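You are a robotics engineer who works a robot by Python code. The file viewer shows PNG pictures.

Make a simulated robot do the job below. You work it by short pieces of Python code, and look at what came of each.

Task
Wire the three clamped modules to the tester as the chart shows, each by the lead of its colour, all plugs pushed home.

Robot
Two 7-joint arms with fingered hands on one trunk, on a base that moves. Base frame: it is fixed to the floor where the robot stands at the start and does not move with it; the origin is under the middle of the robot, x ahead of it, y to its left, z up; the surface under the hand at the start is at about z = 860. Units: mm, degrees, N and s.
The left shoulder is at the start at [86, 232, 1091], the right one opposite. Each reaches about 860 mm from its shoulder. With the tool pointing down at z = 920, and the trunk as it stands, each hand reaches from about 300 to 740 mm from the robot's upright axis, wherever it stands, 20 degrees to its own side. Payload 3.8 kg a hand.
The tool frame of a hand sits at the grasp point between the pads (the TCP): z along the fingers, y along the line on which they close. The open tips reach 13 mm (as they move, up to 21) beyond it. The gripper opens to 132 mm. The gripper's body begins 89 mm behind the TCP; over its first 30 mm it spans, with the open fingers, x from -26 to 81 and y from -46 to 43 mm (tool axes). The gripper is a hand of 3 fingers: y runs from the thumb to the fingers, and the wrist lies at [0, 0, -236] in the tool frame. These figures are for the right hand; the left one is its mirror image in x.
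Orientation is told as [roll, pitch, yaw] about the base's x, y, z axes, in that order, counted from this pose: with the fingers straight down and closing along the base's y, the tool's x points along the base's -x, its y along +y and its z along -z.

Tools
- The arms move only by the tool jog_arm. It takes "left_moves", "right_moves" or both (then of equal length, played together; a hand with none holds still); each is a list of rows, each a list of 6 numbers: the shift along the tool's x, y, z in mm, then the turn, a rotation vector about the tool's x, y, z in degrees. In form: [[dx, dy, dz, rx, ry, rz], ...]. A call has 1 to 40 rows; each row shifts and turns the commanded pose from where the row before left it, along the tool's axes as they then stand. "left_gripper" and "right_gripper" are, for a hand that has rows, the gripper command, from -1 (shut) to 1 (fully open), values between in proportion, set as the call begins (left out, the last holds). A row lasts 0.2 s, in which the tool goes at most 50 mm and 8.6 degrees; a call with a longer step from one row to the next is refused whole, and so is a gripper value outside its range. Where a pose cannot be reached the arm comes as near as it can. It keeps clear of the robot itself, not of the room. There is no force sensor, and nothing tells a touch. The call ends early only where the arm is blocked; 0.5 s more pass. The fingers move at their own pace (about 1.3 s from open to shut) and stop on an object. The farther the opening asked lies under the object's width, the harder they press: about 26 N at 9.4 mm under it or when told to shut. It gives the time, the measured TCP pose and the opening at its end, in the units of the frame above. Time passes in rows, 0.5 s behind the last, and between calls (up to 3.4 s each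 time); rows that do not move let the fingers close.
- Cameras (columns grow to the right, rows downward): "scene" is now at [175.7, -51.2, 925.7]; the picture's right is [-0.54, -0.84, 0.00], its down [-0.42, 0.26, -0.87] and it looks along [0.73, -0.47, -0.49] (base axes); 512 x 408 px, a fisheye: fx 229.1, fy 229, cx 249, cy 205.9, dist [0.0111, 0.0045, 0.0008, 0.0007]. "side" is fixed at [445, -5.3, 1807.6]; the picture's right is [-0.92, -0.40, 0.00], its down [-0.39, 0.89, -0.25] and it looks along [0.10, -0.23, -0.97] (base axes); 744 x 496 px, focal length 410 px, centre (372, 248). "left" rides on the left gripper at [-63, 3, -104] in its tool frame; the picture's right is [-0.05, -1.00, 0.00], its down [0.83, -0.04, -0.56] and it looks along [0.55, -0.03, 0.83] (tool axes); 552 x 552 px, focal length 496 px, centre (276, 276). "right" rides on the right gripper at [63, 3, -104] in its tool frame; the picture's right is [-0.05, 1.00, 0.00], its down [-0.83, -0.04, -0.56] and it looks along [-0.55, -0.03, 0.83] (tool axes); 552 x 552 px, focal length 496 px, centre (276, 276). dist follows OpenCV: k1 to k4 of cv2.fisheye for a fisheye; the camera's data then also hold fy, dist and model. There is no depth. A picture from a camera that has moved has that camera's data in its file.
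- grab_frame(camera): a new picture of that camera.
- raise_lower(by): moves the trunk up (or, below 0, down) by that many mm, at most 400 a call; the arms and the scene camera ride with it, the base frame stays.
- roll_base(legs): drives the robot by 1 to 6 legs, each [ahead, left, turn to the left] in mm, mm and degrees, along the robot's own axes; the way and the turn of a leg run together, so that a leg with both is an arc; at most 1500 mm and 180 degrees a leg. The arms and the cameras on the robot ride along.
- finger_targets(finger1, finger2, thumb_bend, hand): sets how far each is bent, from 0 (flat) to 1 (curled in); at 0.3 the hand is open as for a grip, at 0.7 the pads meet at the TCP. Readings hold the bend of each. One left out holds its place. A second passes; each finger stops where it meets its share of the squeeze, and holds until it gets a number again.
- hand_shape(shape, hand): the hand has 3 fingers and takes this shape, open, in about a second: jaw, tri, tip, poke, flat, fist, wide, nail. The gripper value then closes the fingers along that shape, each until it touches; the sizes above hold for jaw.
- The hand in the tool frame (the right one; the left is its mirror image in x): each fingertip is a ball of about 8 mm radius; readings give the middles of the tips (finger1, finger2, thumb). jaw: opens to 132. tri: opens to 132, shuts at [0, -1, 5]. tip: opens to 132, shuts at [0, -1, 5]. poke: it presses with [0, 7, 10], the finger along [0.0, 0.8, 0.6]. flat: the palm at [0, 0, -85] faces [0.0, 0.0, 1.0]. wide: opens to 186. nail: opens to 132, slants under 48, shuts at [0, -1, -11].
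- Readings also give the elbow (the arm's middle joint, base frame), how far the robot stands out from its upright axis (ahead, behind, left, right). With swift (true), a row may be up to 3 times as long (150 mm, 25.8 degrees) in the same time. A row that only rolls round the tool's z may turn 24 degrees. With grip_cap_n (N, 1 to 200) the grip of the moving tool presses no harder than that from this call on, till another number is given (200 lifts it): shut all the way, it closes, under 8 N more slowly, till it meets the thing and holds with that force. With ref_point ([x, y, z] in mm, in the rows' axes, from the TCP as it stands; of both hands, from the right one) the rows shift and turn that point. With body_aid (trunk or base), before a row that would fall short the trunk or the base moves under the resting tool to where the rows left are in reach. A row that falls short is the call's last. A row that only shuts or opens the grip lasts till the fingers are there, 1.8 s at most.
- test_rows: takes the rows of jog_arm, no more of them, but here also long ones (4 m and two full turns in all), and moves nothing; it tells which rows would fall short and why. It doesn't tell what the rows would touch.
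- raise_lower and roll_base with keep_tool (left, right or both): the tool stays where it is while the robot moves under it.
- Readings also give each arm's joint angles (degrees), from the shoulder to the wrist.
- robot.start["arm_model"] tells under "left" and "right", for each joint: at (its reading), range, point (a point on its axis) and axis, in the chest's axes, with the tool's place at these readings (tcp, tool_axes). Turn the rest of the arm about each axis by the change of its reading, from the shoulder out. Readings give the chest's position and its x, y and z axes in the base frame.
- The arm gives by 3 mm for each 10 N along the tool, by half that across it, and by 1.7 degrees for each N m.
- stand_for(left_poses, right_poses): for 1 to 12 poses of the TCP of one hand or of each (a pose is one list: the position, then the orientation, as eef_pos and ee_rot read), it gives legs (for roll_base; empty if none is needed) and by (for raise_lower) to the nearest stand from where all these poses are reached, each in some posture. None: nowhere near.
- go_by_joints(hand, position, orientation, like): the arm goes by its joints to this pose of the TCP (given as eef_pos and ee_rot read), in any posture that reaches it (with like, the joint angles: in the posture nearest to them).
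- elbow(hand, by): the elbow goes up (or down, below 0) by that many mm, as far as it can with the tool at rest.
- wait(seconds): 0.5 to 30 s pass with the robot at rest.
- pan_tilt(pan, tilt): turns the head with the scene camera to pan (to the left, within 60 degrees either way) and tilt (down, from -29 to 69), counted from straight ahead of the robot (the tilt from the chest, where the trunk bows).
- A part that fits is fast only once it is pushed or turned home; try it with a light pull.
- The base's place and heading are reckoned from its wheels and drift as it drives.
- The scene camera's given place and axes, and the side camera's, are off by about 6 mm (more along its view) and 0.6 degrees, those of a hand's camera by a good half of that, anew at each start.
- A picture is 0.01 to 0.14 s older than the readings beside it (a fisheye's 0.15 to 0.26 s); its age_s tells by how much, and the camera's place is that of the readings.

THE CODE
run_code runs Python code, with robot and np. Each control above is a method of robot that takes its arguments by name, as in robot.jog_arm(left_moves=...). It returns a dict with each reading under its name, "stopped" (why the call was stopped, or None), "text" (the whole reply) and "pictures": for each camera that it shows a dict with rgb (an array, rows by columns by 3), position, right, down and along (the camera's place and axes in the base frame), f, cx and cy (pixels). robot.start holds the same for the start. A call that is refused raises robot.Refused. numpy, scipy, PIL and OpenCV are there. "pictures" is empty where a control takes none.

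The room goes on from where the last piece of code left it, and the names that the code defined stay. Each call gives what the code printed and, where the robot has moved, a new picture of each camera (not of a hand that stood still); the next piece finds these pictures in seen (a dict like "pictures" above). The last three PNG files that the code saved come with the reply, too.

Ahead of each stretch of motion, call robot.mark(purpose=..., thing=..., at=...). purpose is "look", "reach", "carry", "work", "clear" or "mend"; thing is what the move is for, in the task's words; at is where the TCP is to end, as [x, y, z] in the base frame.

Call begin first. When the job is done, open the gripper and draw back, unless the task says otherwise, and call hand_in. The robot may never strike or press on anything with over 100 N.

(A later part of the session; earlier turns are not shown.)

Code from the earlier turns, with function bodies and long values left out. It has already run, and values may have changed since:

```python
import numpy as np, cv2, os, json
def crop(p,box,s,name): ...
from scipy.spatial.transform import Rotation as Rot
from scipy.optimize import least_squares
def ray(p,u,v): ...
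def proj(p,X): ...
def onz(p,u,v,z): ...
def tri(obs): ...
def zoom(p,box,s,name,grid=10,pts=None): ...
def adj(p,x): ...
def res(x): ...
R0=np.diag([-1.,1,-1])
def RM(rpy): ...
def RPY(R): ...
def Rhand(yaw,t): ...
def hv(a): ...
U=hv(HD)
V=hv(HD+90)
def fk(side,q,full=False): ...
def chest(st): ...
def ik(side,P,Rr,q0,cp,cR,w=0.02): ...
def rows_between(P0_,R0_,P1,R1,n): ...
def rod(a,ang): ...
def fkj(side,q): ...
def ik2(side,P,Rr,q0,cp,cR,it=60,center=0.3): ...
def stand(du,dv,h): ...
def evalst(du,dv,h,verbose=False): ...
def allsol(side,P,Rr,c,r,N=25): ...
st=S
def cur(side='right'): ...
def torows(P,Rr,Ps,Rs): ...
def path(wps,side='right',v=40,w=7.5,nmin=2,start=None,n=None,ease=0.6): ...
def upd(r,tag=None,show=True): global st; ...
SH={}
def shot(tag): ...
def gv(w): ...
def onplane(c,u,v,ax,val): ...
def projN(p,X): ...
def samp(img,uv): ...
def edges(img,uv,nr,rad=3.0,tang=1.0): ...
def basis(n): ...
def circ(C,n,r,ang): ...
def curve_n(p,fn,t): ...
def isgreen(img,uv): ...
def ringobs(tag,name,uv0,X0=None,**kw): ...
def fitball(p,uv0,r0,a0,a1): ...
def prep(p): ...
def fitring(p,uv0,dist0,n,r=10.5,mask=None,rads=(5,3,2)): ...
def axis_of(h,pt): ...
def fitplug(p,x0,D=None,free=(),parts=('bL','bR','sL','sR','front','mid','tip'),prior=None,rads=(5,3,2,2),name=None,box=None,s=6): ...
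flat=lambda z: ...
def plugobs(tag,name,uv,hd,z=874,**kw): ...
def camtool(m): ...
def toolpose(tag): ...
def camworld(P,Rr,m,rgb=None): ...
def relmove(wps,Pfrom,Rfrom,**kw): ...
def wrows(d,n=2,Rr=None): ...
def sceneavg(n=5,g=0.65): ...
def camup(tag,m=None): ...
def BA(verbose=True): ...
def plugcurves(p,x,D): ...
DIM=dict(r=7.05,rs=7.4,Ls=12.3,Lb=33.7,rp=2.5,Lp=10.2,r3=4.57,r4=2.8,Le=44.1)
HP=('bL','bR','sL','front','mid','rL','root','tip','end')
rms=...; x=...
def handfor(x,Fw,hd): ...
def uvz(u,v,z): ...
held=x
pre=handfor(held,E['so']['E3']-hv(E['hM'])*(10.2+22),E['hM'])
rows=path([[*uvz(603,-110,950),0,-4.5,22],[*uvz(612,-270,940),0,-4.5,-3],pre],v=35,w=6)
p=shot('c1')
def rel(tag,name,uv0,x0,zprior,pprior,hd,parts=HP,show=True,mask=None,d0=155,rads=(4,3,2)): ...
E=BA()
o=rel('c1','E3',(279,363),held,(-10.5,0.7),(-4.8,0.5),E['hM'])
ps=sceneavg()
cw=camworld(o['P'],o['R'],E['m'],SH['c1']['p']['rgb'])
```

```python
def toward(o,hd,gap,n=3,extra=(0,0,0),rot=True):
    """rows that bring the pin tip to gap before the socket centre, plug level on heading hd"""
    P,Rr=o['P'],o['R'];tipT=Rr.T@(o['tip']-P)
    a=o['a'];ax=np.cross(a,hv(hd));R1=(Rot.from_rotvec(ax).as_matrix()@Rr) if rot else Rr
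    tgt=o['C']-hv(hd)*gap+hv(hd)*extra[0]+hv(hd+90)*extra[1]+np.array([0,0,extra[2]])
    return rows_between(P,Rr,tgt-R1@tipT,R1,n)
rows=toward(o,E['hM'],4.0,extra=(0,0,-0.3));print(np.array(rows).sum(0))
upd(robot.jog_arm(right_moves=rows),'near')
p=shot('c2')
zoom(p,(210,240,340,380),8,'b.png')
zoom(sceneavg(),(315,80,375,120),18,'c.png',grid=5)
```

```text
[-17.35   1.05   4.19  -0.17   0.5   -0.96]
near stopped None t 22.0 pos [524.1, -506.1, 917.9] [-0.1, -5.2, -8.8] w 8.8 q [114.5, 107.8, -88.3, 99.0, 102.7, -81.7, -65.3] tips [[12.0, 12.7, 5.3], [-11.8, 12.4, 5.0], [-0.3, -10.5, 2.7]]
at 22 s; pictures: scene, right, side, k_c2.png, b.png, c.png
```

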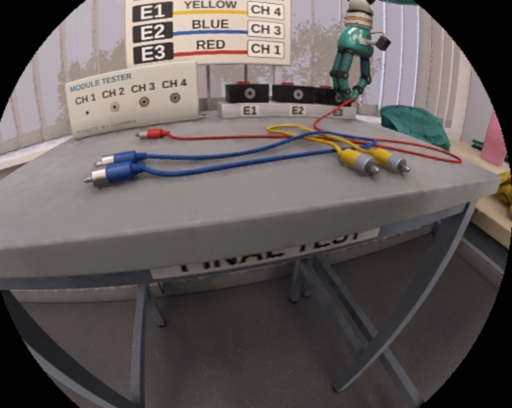

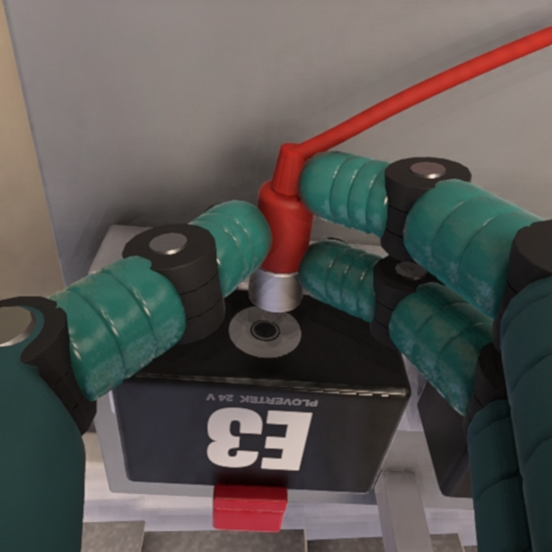

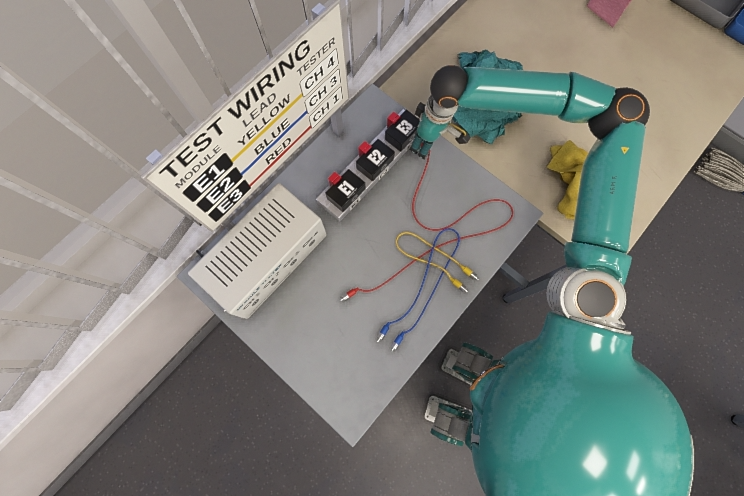

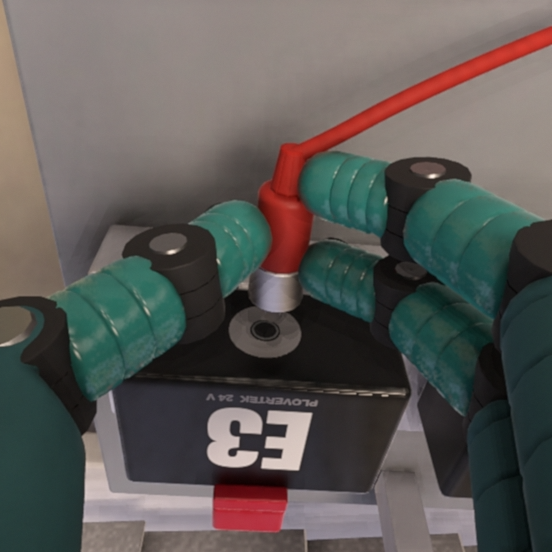

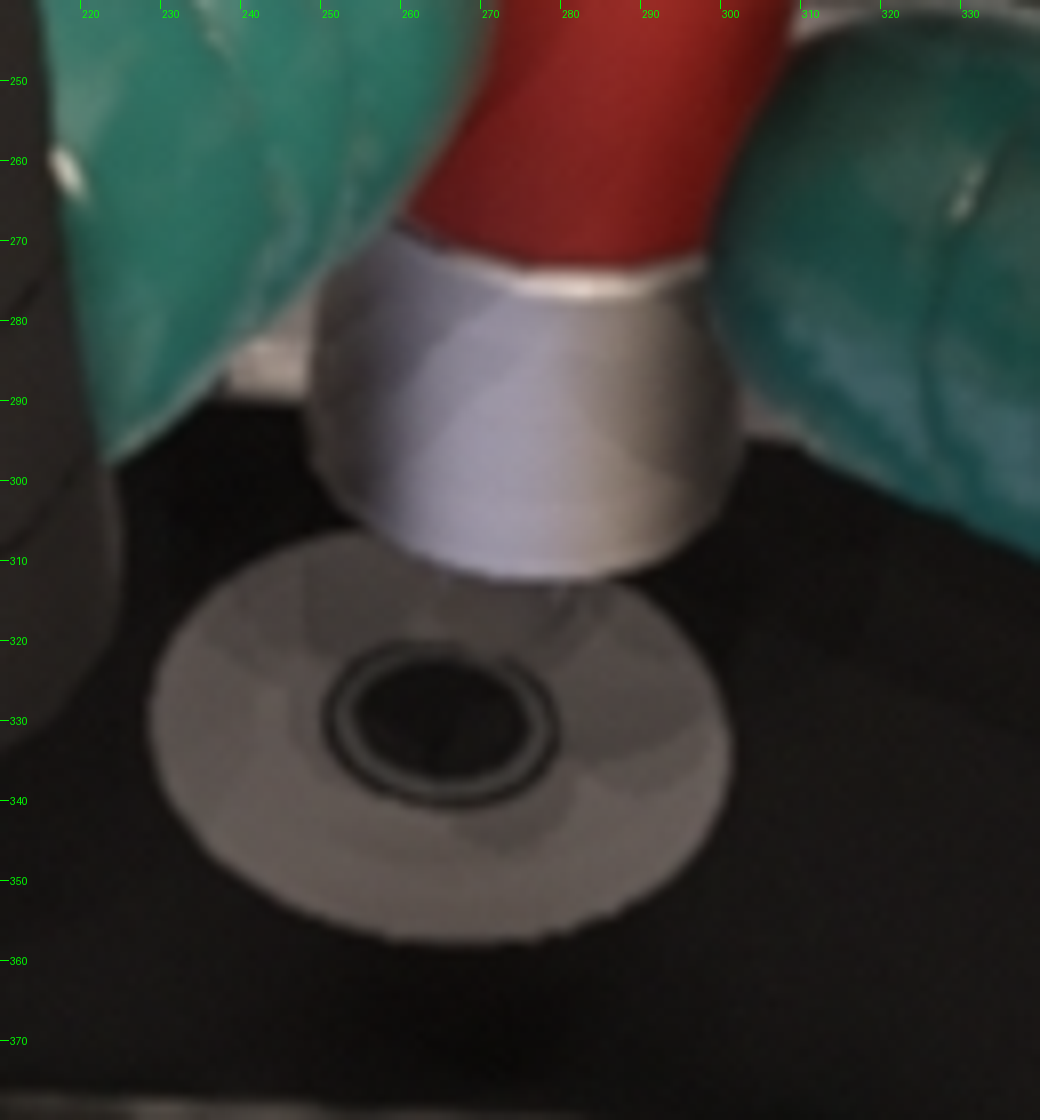

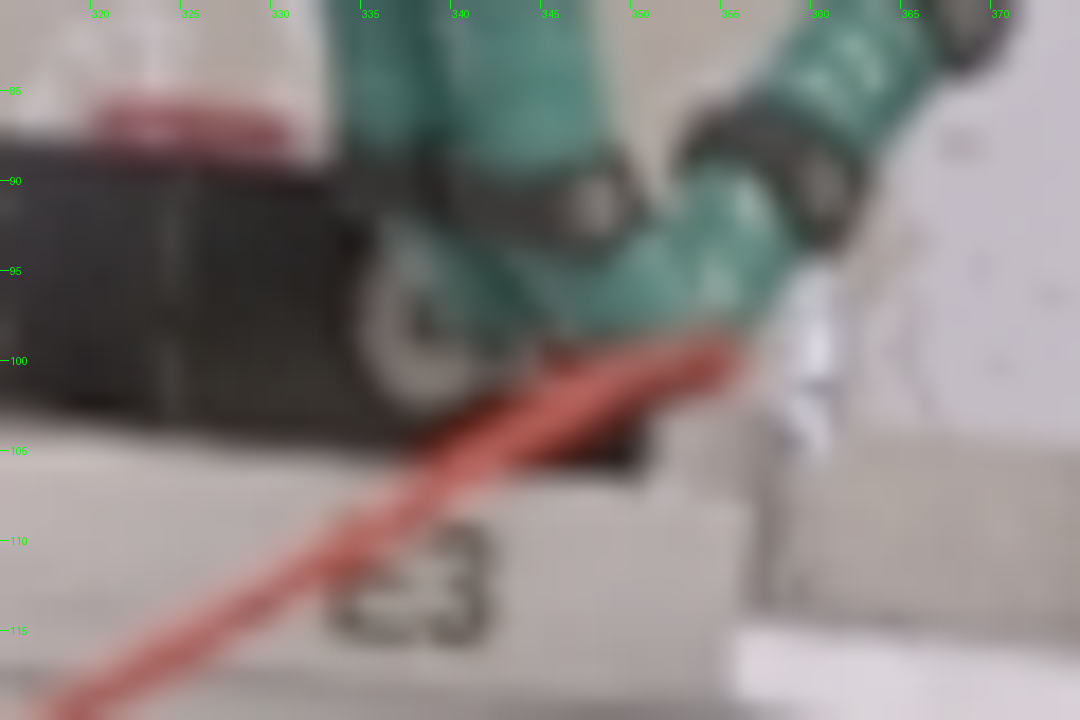

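```python
nm=lambda uv:~((uv[:,1]<318)&(uv[:,0]>250)&(uv[:,0]<295))
o=rel('c2','E3',(265,331),o['x'],(-10.5,0.7),(-4.8,0.5),E['hM'],mask=nm,d0=145,parts=('bL','bR','sL','front','mid','rL','root','end'))
ps=sceneavg()
print('scene: ring',proj(ps,o['C']),'relief end',proj(ps,o['F']-o['a']*44),'tip',proj(ps,o['tip']))
print(toolpose('c1')[0],toolpose('c2')[0])
c0,r0=chest(st);print(c0+r0@fk('right',st['right_joint angles'])[0])
```

```text
ring [ 559.61 -516.81  910.5 ] rms 0.12 56 | held [ 23.99  -2.6  -12.29 -10.19  -2.67] rms 0.65 
 socket-tip (along,left,up) [ 1.61 -1.23  2.03] plug heading -18.9 pitch 2.4
scene: ring [338.06  99.47] relief end [352.15 104.01] tip [337.97 100.35]
[ 506.06 -505.32  921.38] [ 524.51 -505.47  918.16]
[ 524.32 -505.98  919.38]
at 22 s; pictures: a.png
```

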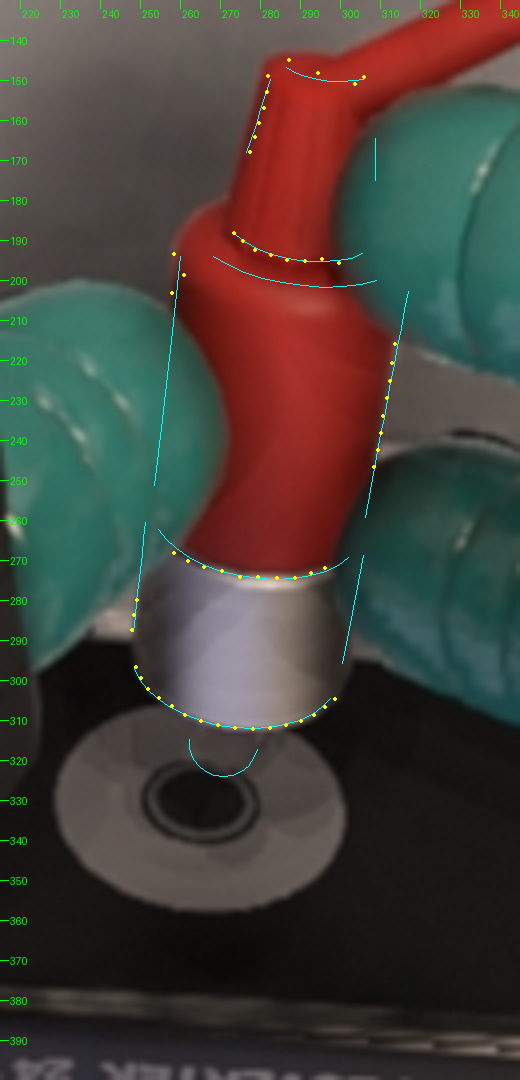

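```python
def withheld(o,x,hd):
    P,Rr=o['P'],o['R'];a=Rr@R0@axis_of(x[3],x[4]);Fw=P+Rr@R0@x[:3];tip=Fw+a*DIM['Lp'];B_=np.stack([hv(hd),hv(hd+90),[0,0,1]])
    print(' socket-tip (along,left,up)',B_@(o['C']-tip),'plug heading %.1f pitch %.1f'%(np.degrees(np.arctan2(a[1],a[0])),np.degrees(np.arcsin(a[2]))))
    return {**o,'a':a,'F':Fw,'tip':tip,'x':x}
held=np.array([22.28,-2.25,-10.44,-9.0,-5.0]);hd=E['hM']
o=withheld(o,held,hd)
err=o['C']-o['tip'];lat=err-hv(hd)*(err@hv(hd))
robot.mark(purpose='work',thing='red plug into module E3',at=[float(a) for a in o['P']+err+hv(hd)*10.2])
rows=wrows(lat+hv(hd)*1.0,1)+wrows(hv(hd)*6.5,3)
upd(robot.jog_arm(right_moves=rows),'in1')
p=shot('i1')
zoom(p,(200,130,350,380),4,'b.png')
```

```text
socket-tip (along,left,up) [ 3.5  -1.5   0.75] plug heading -17.7 pitch 0.0
in1 stopped None t 23.3 pos [531.2, -509.1, 919.5] [-0.1, -5.2, -8.8] w 3.5 q [114.2, 106.7, -88.2, 97.1, 102.8, -81.7, -66.1] tips [[11.7, 7.0, 3.2], [-12.2, 3.4, 3.6], [0.1, -1.4, -0.3]]
at 23 s; pictures: scene, right, side, k_i1.png, b.png
```

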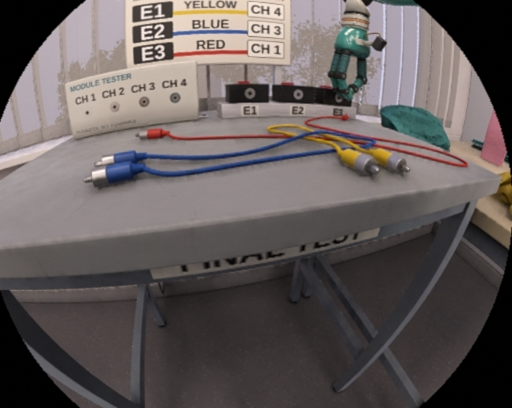

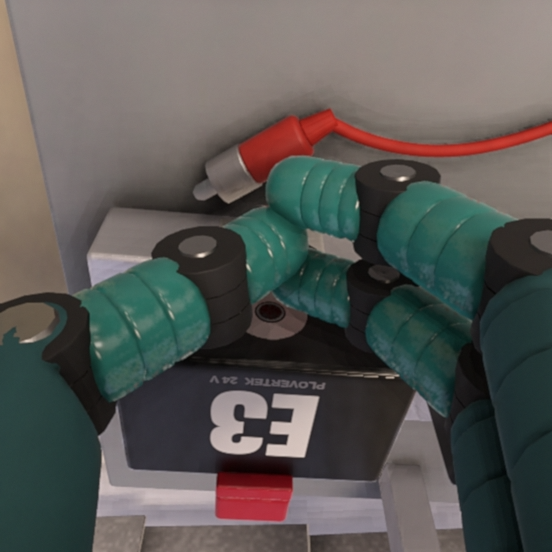

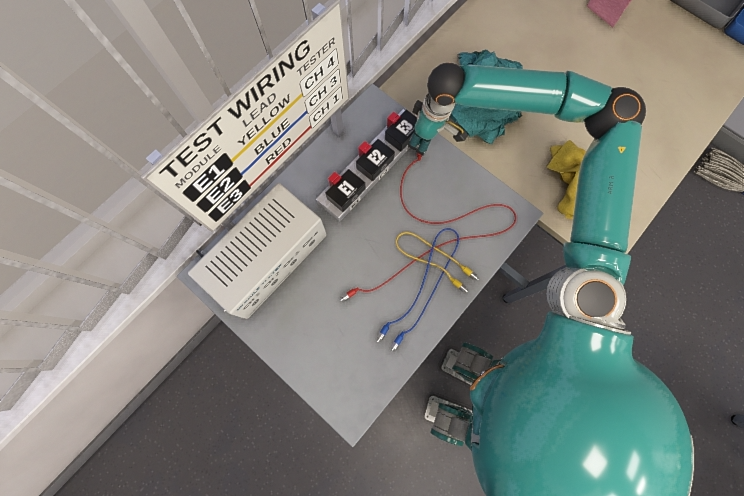

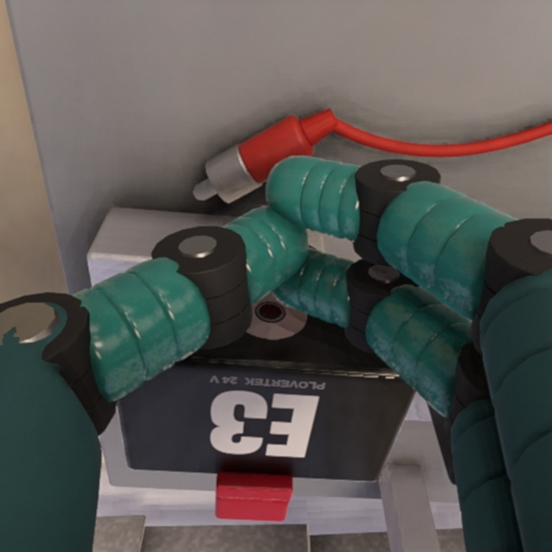

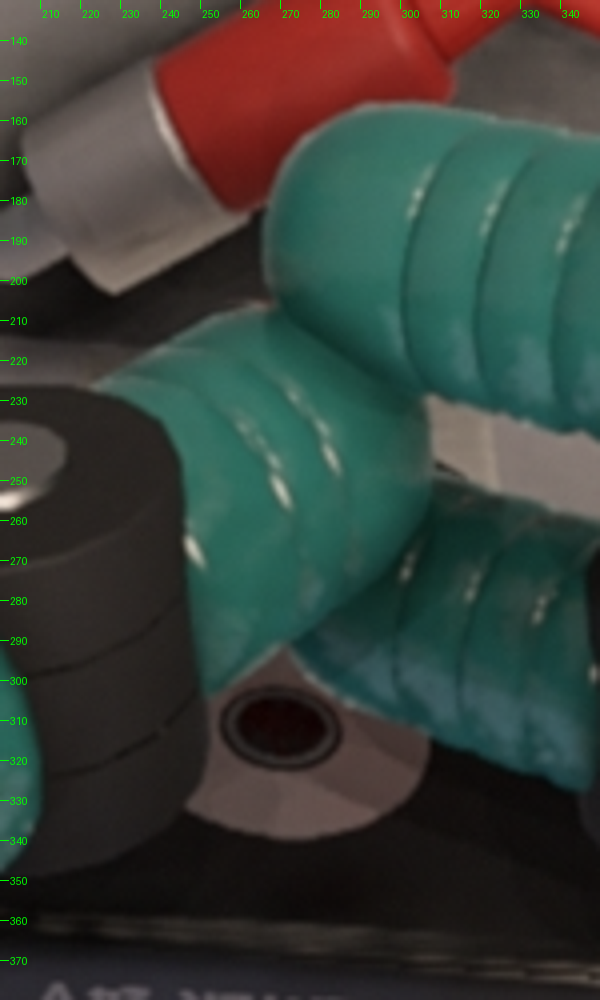

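```python
def camw(tag): 
    return camworld(*toolpose(tag),E['m'],SH[tag]['p']['rgb'])
def UV(X): X=np.array(X);return np.array([X@U,X@V,X[2]])
cw=camw('i1')
for n,uv in dict(tip=(194,196),front=(217,183),rear=(304,134),end=(330,121),c1=(380,143),c2=(450,150),c3=(550,128)).items(): print(n,UV(onz(cw,*uv,867.2 if n[0]!='c' else 862)))
for n,uv in dict(railbot=(112,208),railbot2=(165,212)).items(): print(n,UV(onz(cw,*uv,860)))
for z in(890,893,896):print('railtop',UV(onz(cw,88,254,z)))
print('tcp',UV(toolpose('i1')[0]),'E3',UV(E['so']['E3']))
cw2=camw('c1');print(UV(onz(cw2,230,318,893)),UV(onz(cw2,365,323,893)))
r=robot.grab_frame(camera='side');zoom(r['pictures']['side'],(320,90,560,330),5,'a.png')
zoom(sceneavg(),(290,80,380,140),13,'b.png',grid=5)
```

```text
tip [ 681.64 -348.35  867.2 ]
front [ 675.96 -340.75  867.2 ]
rear [ 656.3 -314.3  867.2]
end [ 651.4  -306.95  867.2 ]
c1 [ 659.02 -288.69  862.  ]
c2 [ 659.13 -265.18  862.  ]
c3 [ 648.67 -235.69  862.  ]
railbot [ 693.67 -378.67  860.  ]
railbot2 [ 693.49 -359.74  860.  ]
railtop [ 692.21 -378.37  890.  ]
railtop [ 689.89 -377.21  893.  ]
railtop [ 687.57 -376.04  896.  ]
tcp [ 661.61 -322.05  919.37] E3 [ 690.82 -322.78  910.51]
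[ 688.97 -339.7   893.  ] [ 687.52 -292.79  893.  ]
at 23 s; pictures: a.png, b.png
```

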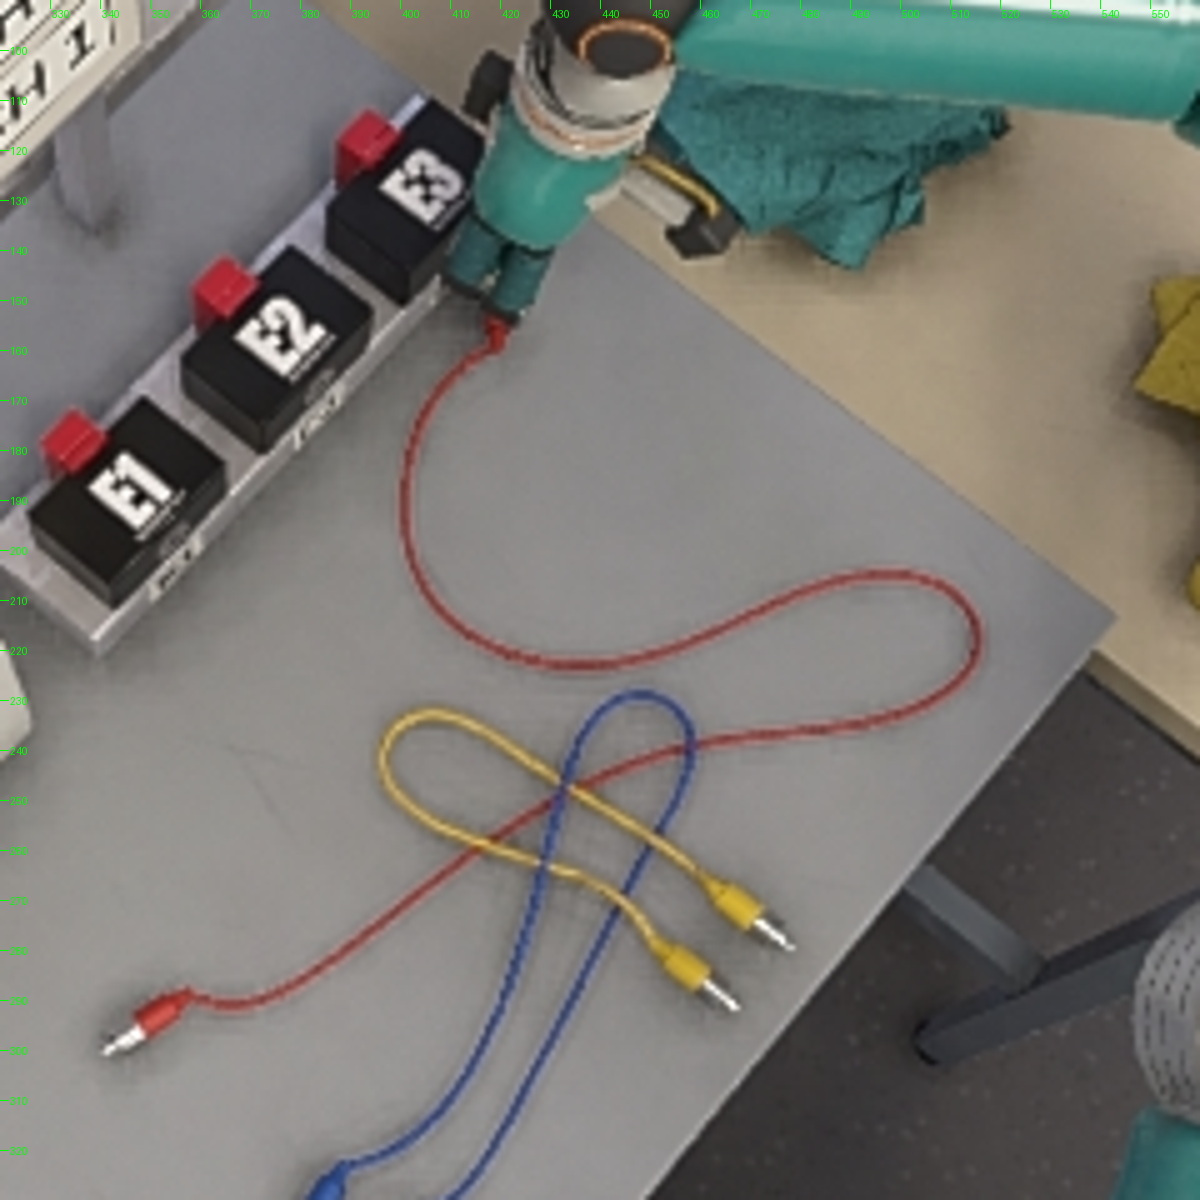

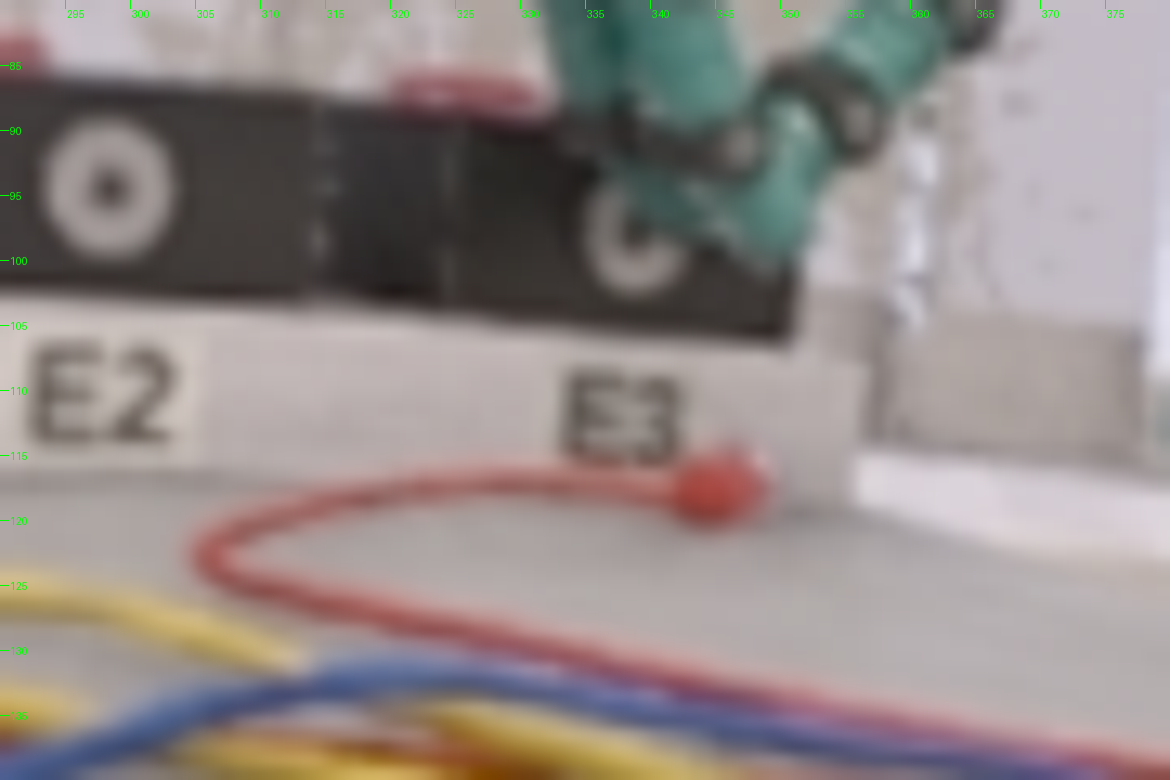

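```python
held=np.array([22.28,-2.25,-10.44,-9.0,-5.0])
yaw=-100.;Rk=Rhand(yaw,0)
f2=uvz(676,-312.5,868.5);TK=f2-Rk@np.array([-12,74,5.]);print(UV(TK),TK)
robot.mark(purpose='mend',thing='dropped red plug',at=[float(a) for a in TK])
rows=path([[*uvz(635,-320,950),0,-3,-25],[TK[0],TK[1],950,0,0,yaw]],v=25,w=8)
print(len(rows),robot.test_rows(right_moves=rows)['text'])
upd(robot.jog_arm(right_moves=rows,right_gripper=1),'hover')
p=shot('m1')
zoom(p,(300,60,552,330),4,'a.png')
```

```text
[ 601.06 -310.52  873.5 ] [ 478.2  -478.57  873.5 ]
12 every row is in reach
right fingertips at the last pose, as now bent (base frame): [[486.0, -467.0, 946.0], [480.0, -491.0, 947.0], [476.0, -478.0, 950.0]]
hover stopped None t 26.1 pos [478.0, -478.5, 949.1] [-0.2, -0.1, -100.1] w 131.1 q [112.6, 111.0, -79.9, 105.8, 106.6, -91.6, 31.0] tips [[11.5, 73.5, 5.0], [-12.0, 74.6, 4.7], [0.2, -76.2, 3.8]]
at 26 s; pictures: scene, right, side, k_m1.png, a.png
```

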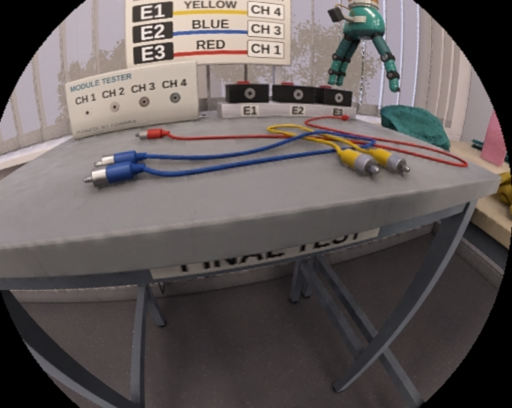

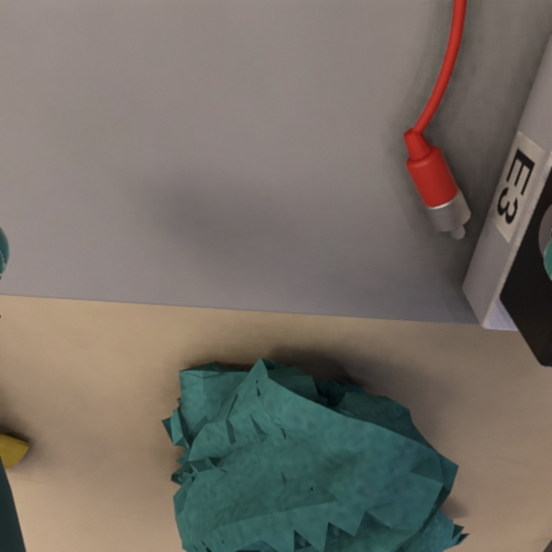

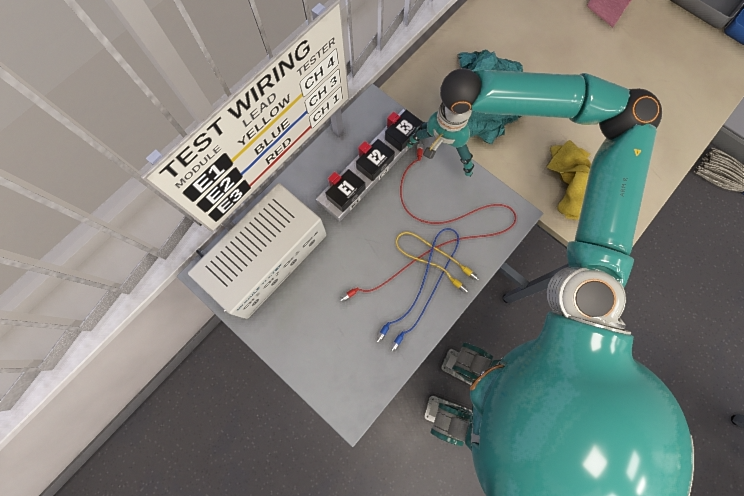

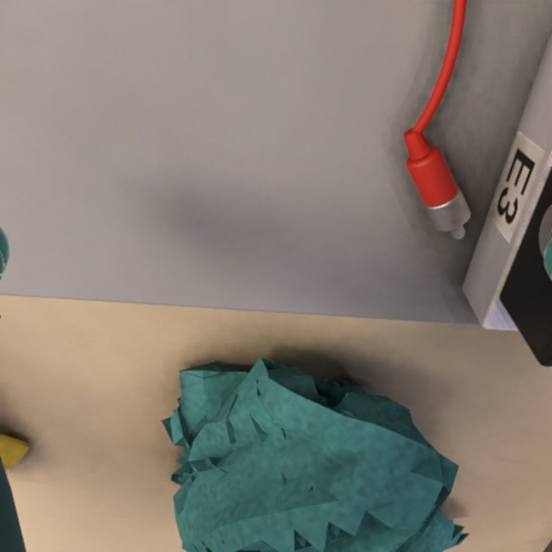

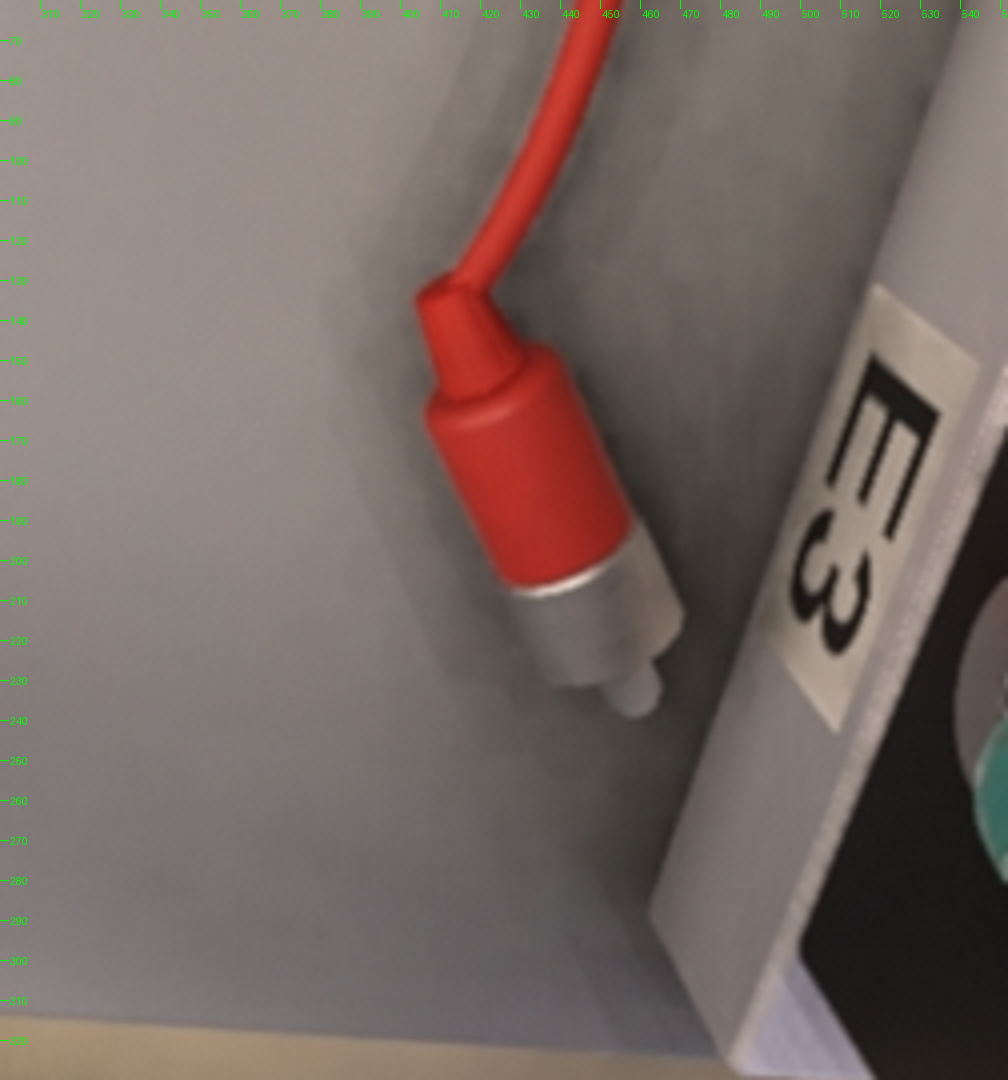

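```python
a_,b_=camw('i1'),camw('m1')
for n,(u1,u2) in dict(railbot=((112,208),(462,288)),railtop=((88,254),(483.5,326))).items():
    X,r_=tri([(a_,*u1),(b_,*u2)]);print(n,UV(X),r_)
x1,r1,_=fitplug(a_,[*onz(a_,217,183,867.2),-71,0],prior=flat(867.2),parts=('bL','bR','front','mid','tip','rL','sL'),rads=(5,3,2),name='a.png');print(x1,r1)
x2,r2,_=fitplug(b_,[*onz(b_,451,220,867.2),-71,0],prior=flat(867.2),parts=('bL','bR','front','mid','tip','rL','rR','root','end'),rads=(5,3,2),name='b.png');print(x2,r2)
X,r_=tri([(a_,*projN(a_,x1[:3])[0]),(b_,*projN(b_,x2[:3])[0])]);print('front',UV(X),r_)
print(UV(x2[:3]),UV(x2[:3]-33.7*axis_of(x2[3],0)))
for uv in[(462,288),(519,131),(540,65)]: print('rail',UV(onz(b_,*uv,860)))
for uv in[(0,295),(470,323)]: print('edge',UV(onz(b_,*uv,860)))
for uv in[(435,100),(449,60),(460,0)]: print('cord',UV(onz(b_,*uv,863)))
```

```text
railbot [ 693.11 -378.42  860.31] [array([ 0.3, -0.8]), array([0.6, 0.4])]
railtop [ 694.35 -379.46  886.78] [array([ 0.4, -0.8]), array([0.6, 0.5])]
[ 540.16 -529.34  867.2   -71.68   -0.01] 0.40101548593508063
[ 540.01 -529.3   867.19  -71.71   -0.01] 0.5474154011639583
front [ 675.39 -340.03  867.31] [array([ 0.1, -0.2]), array([0.1, 0.1])]
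[ 675.37 -340.06  867.19] [ 655.57 -312.79  867.19]
rail [ 692.93 -378.42  860.  ]
rail [ 693.76 -304.15  860.  ]
rail [ 692.97 -280.31  860.  ]
edge [ 475.75 -399.82  860.  ]
edge [ 702.83 -398.74  860.  ]
cord [ 657.57 -294.57  863.  ]
cord [ 658.99 -280.74  863.  ]
cord [ 657.62 -262.31  863.  ]
at 26 s; pictures: a.png, b.png
```

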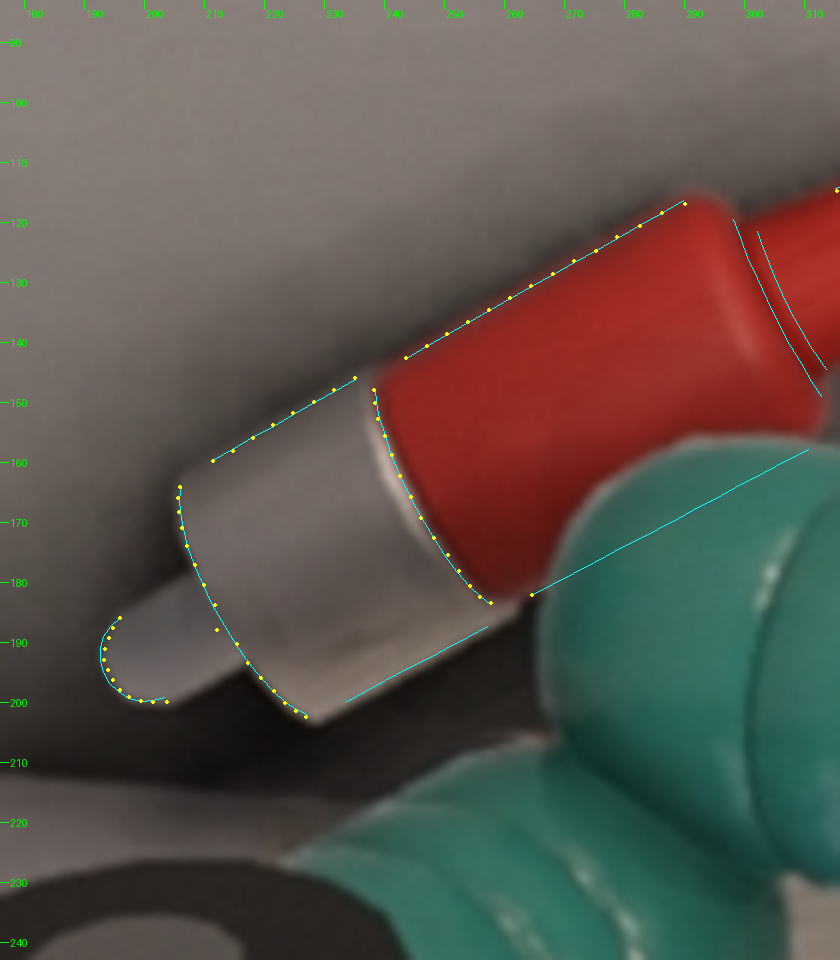

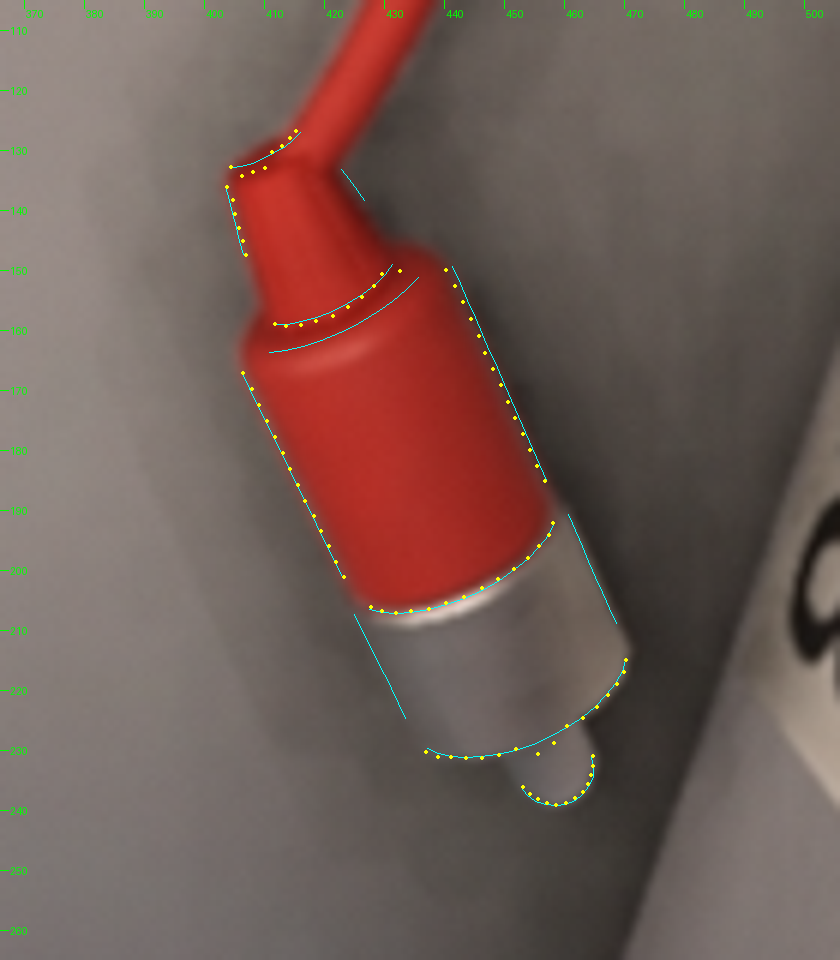

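```python
fr=('r','Ls','Lb','Lp','r3')
for t,cwx,xx in(('m1',b_,x2),('h1',camw('h1'),[593.7,-129.5,867.2,51,0]),('h2b',camw('h2b'),[593.7,-129.5,867.2,51,0]),('h3',camw('h3'),[593.7,-129.5,867.2,51,0])):
    print(t,fitplug(cwx,xx,prior=flat(867.2),free=fr,parts=('bL','bR','front','mid','tip','root'),rads=(4,3,2))[:2])
print('i1',fitplug(a_,x1,prior=flat(867.2),free=('Ls','Lp','rp','rs'),parts=('bL','front','mid','tip','sL','sR'),rads=(3,2))[:2])
upd(robot.hand_shape(shape='nail',hand='right'),'nail');print(st['right_shape'],st['right_bend'])
P,Rr=toolpose('m1')
tips=np.array(st['right_fingertips'])
f2=uvz(676.5,-311.5,869.0);TK=f2-Rk@np.array([-12,tips[1][1],tips[1][2]]);print(UV(TK))
p=shot('m1n')
zoom(sceneavg(),(310,0,420,130),8,'b.png',grid=10)
```

```text
m1 (array([ 540.07, -529.38,  867.2 ,  -71.44,    0.  ,    6.85,   12.38,   34.88,    9.91,    7.49]), 0.4027848723038125)
h1 (array([ 593.57, -129.82,  867.2 ,   51.2 ,   -0.  ,    6.87,   11.58,   32.3 ,   10.31,    4.04]), 0.4249393263397366)
h2b (array([ 592.98, -129.61,  867.2 ,   51.73,    0.  ,    6.94,   11.29,   32.32,   10.57,    4.74]), 0.4696253593737296)
h3 (array([ 594.01, -129.2 ,  867.2 ,   51.53,    0.  ,    6.97,   11.81,   32.99,    9.71,    4.61]), 0.6004021431385138)
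i1 (array([ 540.26, -529.28,  867.2 ,  -71.23,    0.  ,   12.29,    9.93,    2.71,    7.52]), 0.19321248066086205)
nail stopped None t 27.0 pos [477.9, -478.6, 949.1] [-0.2, -0.2, -99.9] w 131.1 q [112.6, 111.0, -79.9, 105.8, 106.6, -91.6, 30.8] tips [[11.5, 73.5, 5.0], [-12.0, 74.6, 4.7], [0.2, -76.2, 3.8]]
nail [0.3, 0.3, 0.3]
[ 600.96 -309.6   873.7 ]
at 27 s; pictures: scene, side, k_m1n.png, b.png
```

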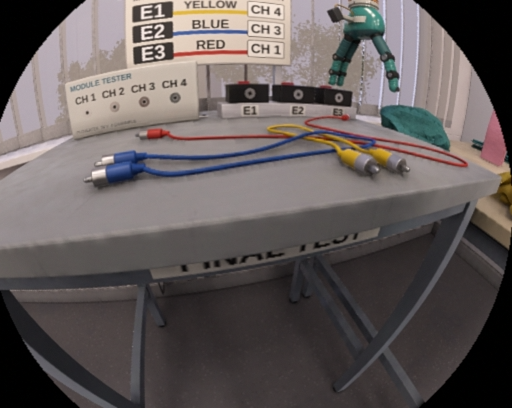

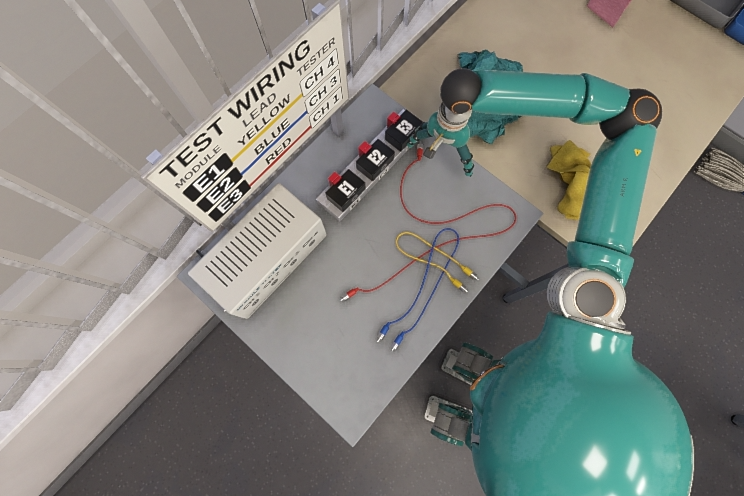

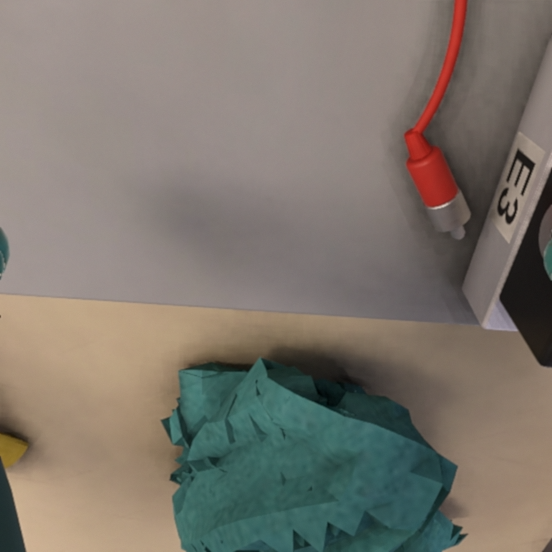

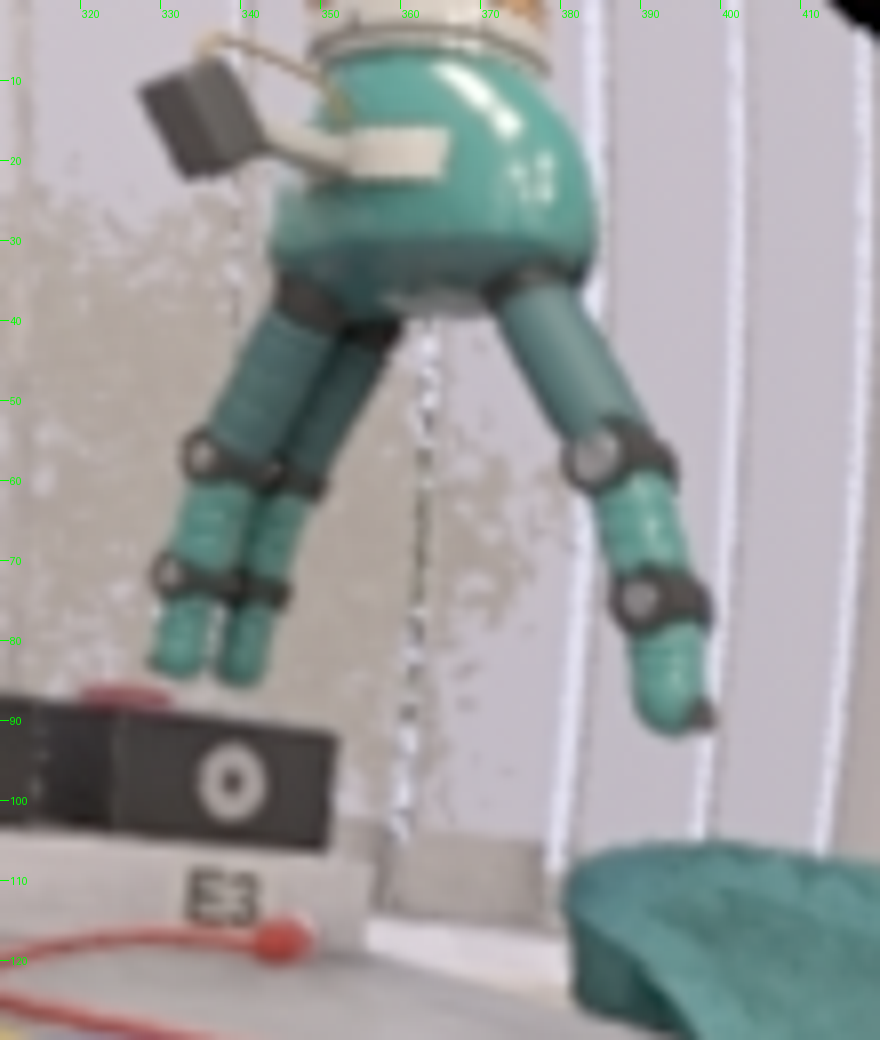

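```python
DIM=dict(r=6.97,rs=7.45,Ls=12.1,Lb=33.1,rp=2.6,Lp=10.0,r3=4.55,r4=2.8,Le=43.4)
TK[2]=874.5
P,Rr=toolpose('m1')
rows=relmove([[*TK,0,0,-100]],P,Rr,n=5)
upd(robot.jog_arm(right_moves=rows),'down')
p=shot('m2')
zoom(sceneavg(),(300,60,420,150),9,'b.png',grid=10)
print(UV(toolpose('m2')[0]))
```

```text
down stopped None t 28.4 pos [476.6, -478.2, 874.4] [-0.2, 0.2, -100.0] w 131.1 q [104.5, 110.4, -84.5, 109.0, 103.5, -78.5, 31.3] tips [[11.5, 73.5, 5.0], [-12.0, 74.6, 4.7], [0.2, -76.2, 3.8]]
[ 600.66 -309.15  875.12]
at 28 s; pictures: scene, right, side, k_m2.png, b.png
```

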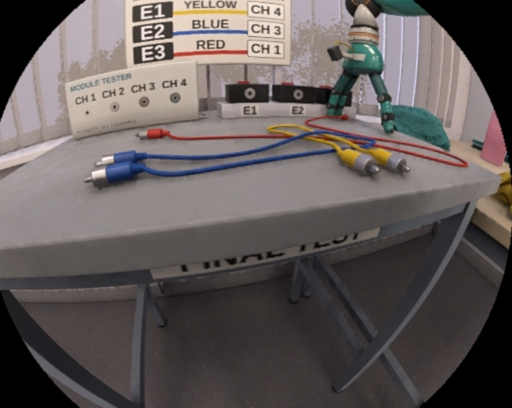

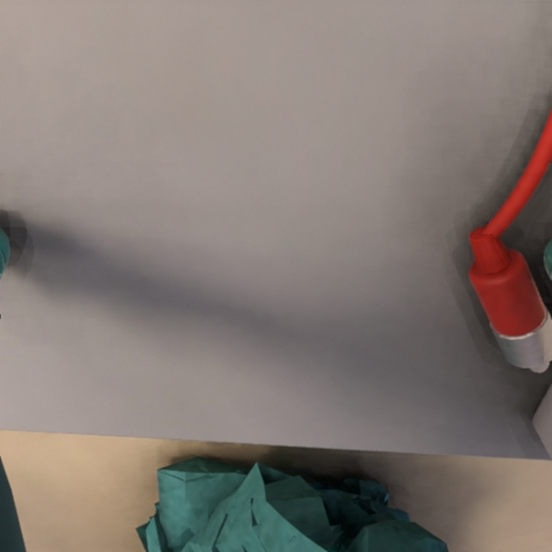

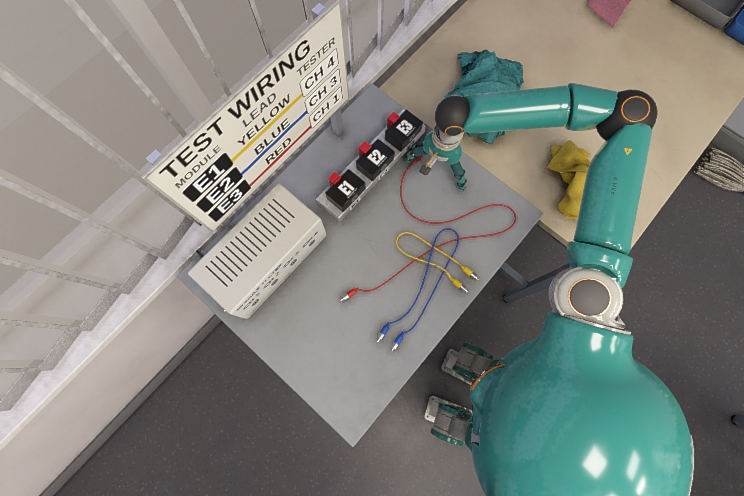

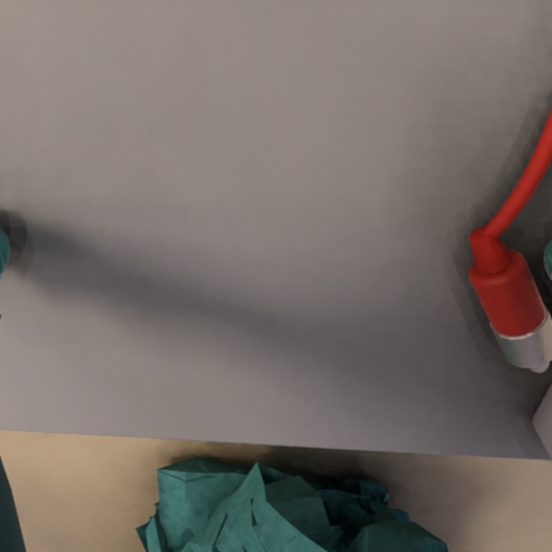

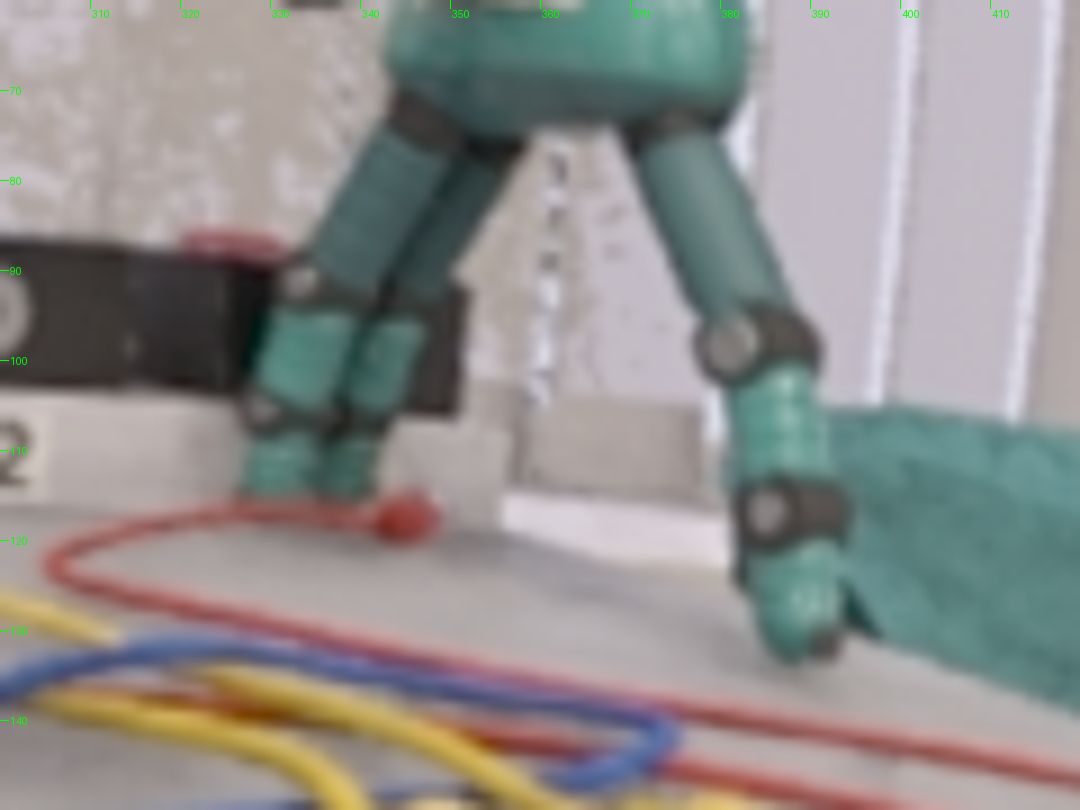

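```python
d=-U*62-V*4+np.array([0,0,-0.5])
rows=[wrows(d*k,1)[0] for k in(0.1,0.17,0.2,0.21,0.2,0.12)]
upd(robot.jog_arm(right_moves=rows),'rake')
p=shot('m3')
r=robot.grab_frame(camera='side');zoom(r['pictures']['side'],(380,100,520,240),7,'a.png')
```

```text
rake stopped None t 29.9 pos [417.3, -462.8, 875.1] [0.1, 0.1, -100.0] w 131.1 q [102.7, 120.0, -83.8, 122.4, 103.1, -76.0, 35.0] tips [[11.5, 73.5, 5.0], [-12.0, 74.6, 4.7], [0.2, -76.2, 3.8]]
at 30 s; pictures: scene, right, side, k_m3.png, a.png
```

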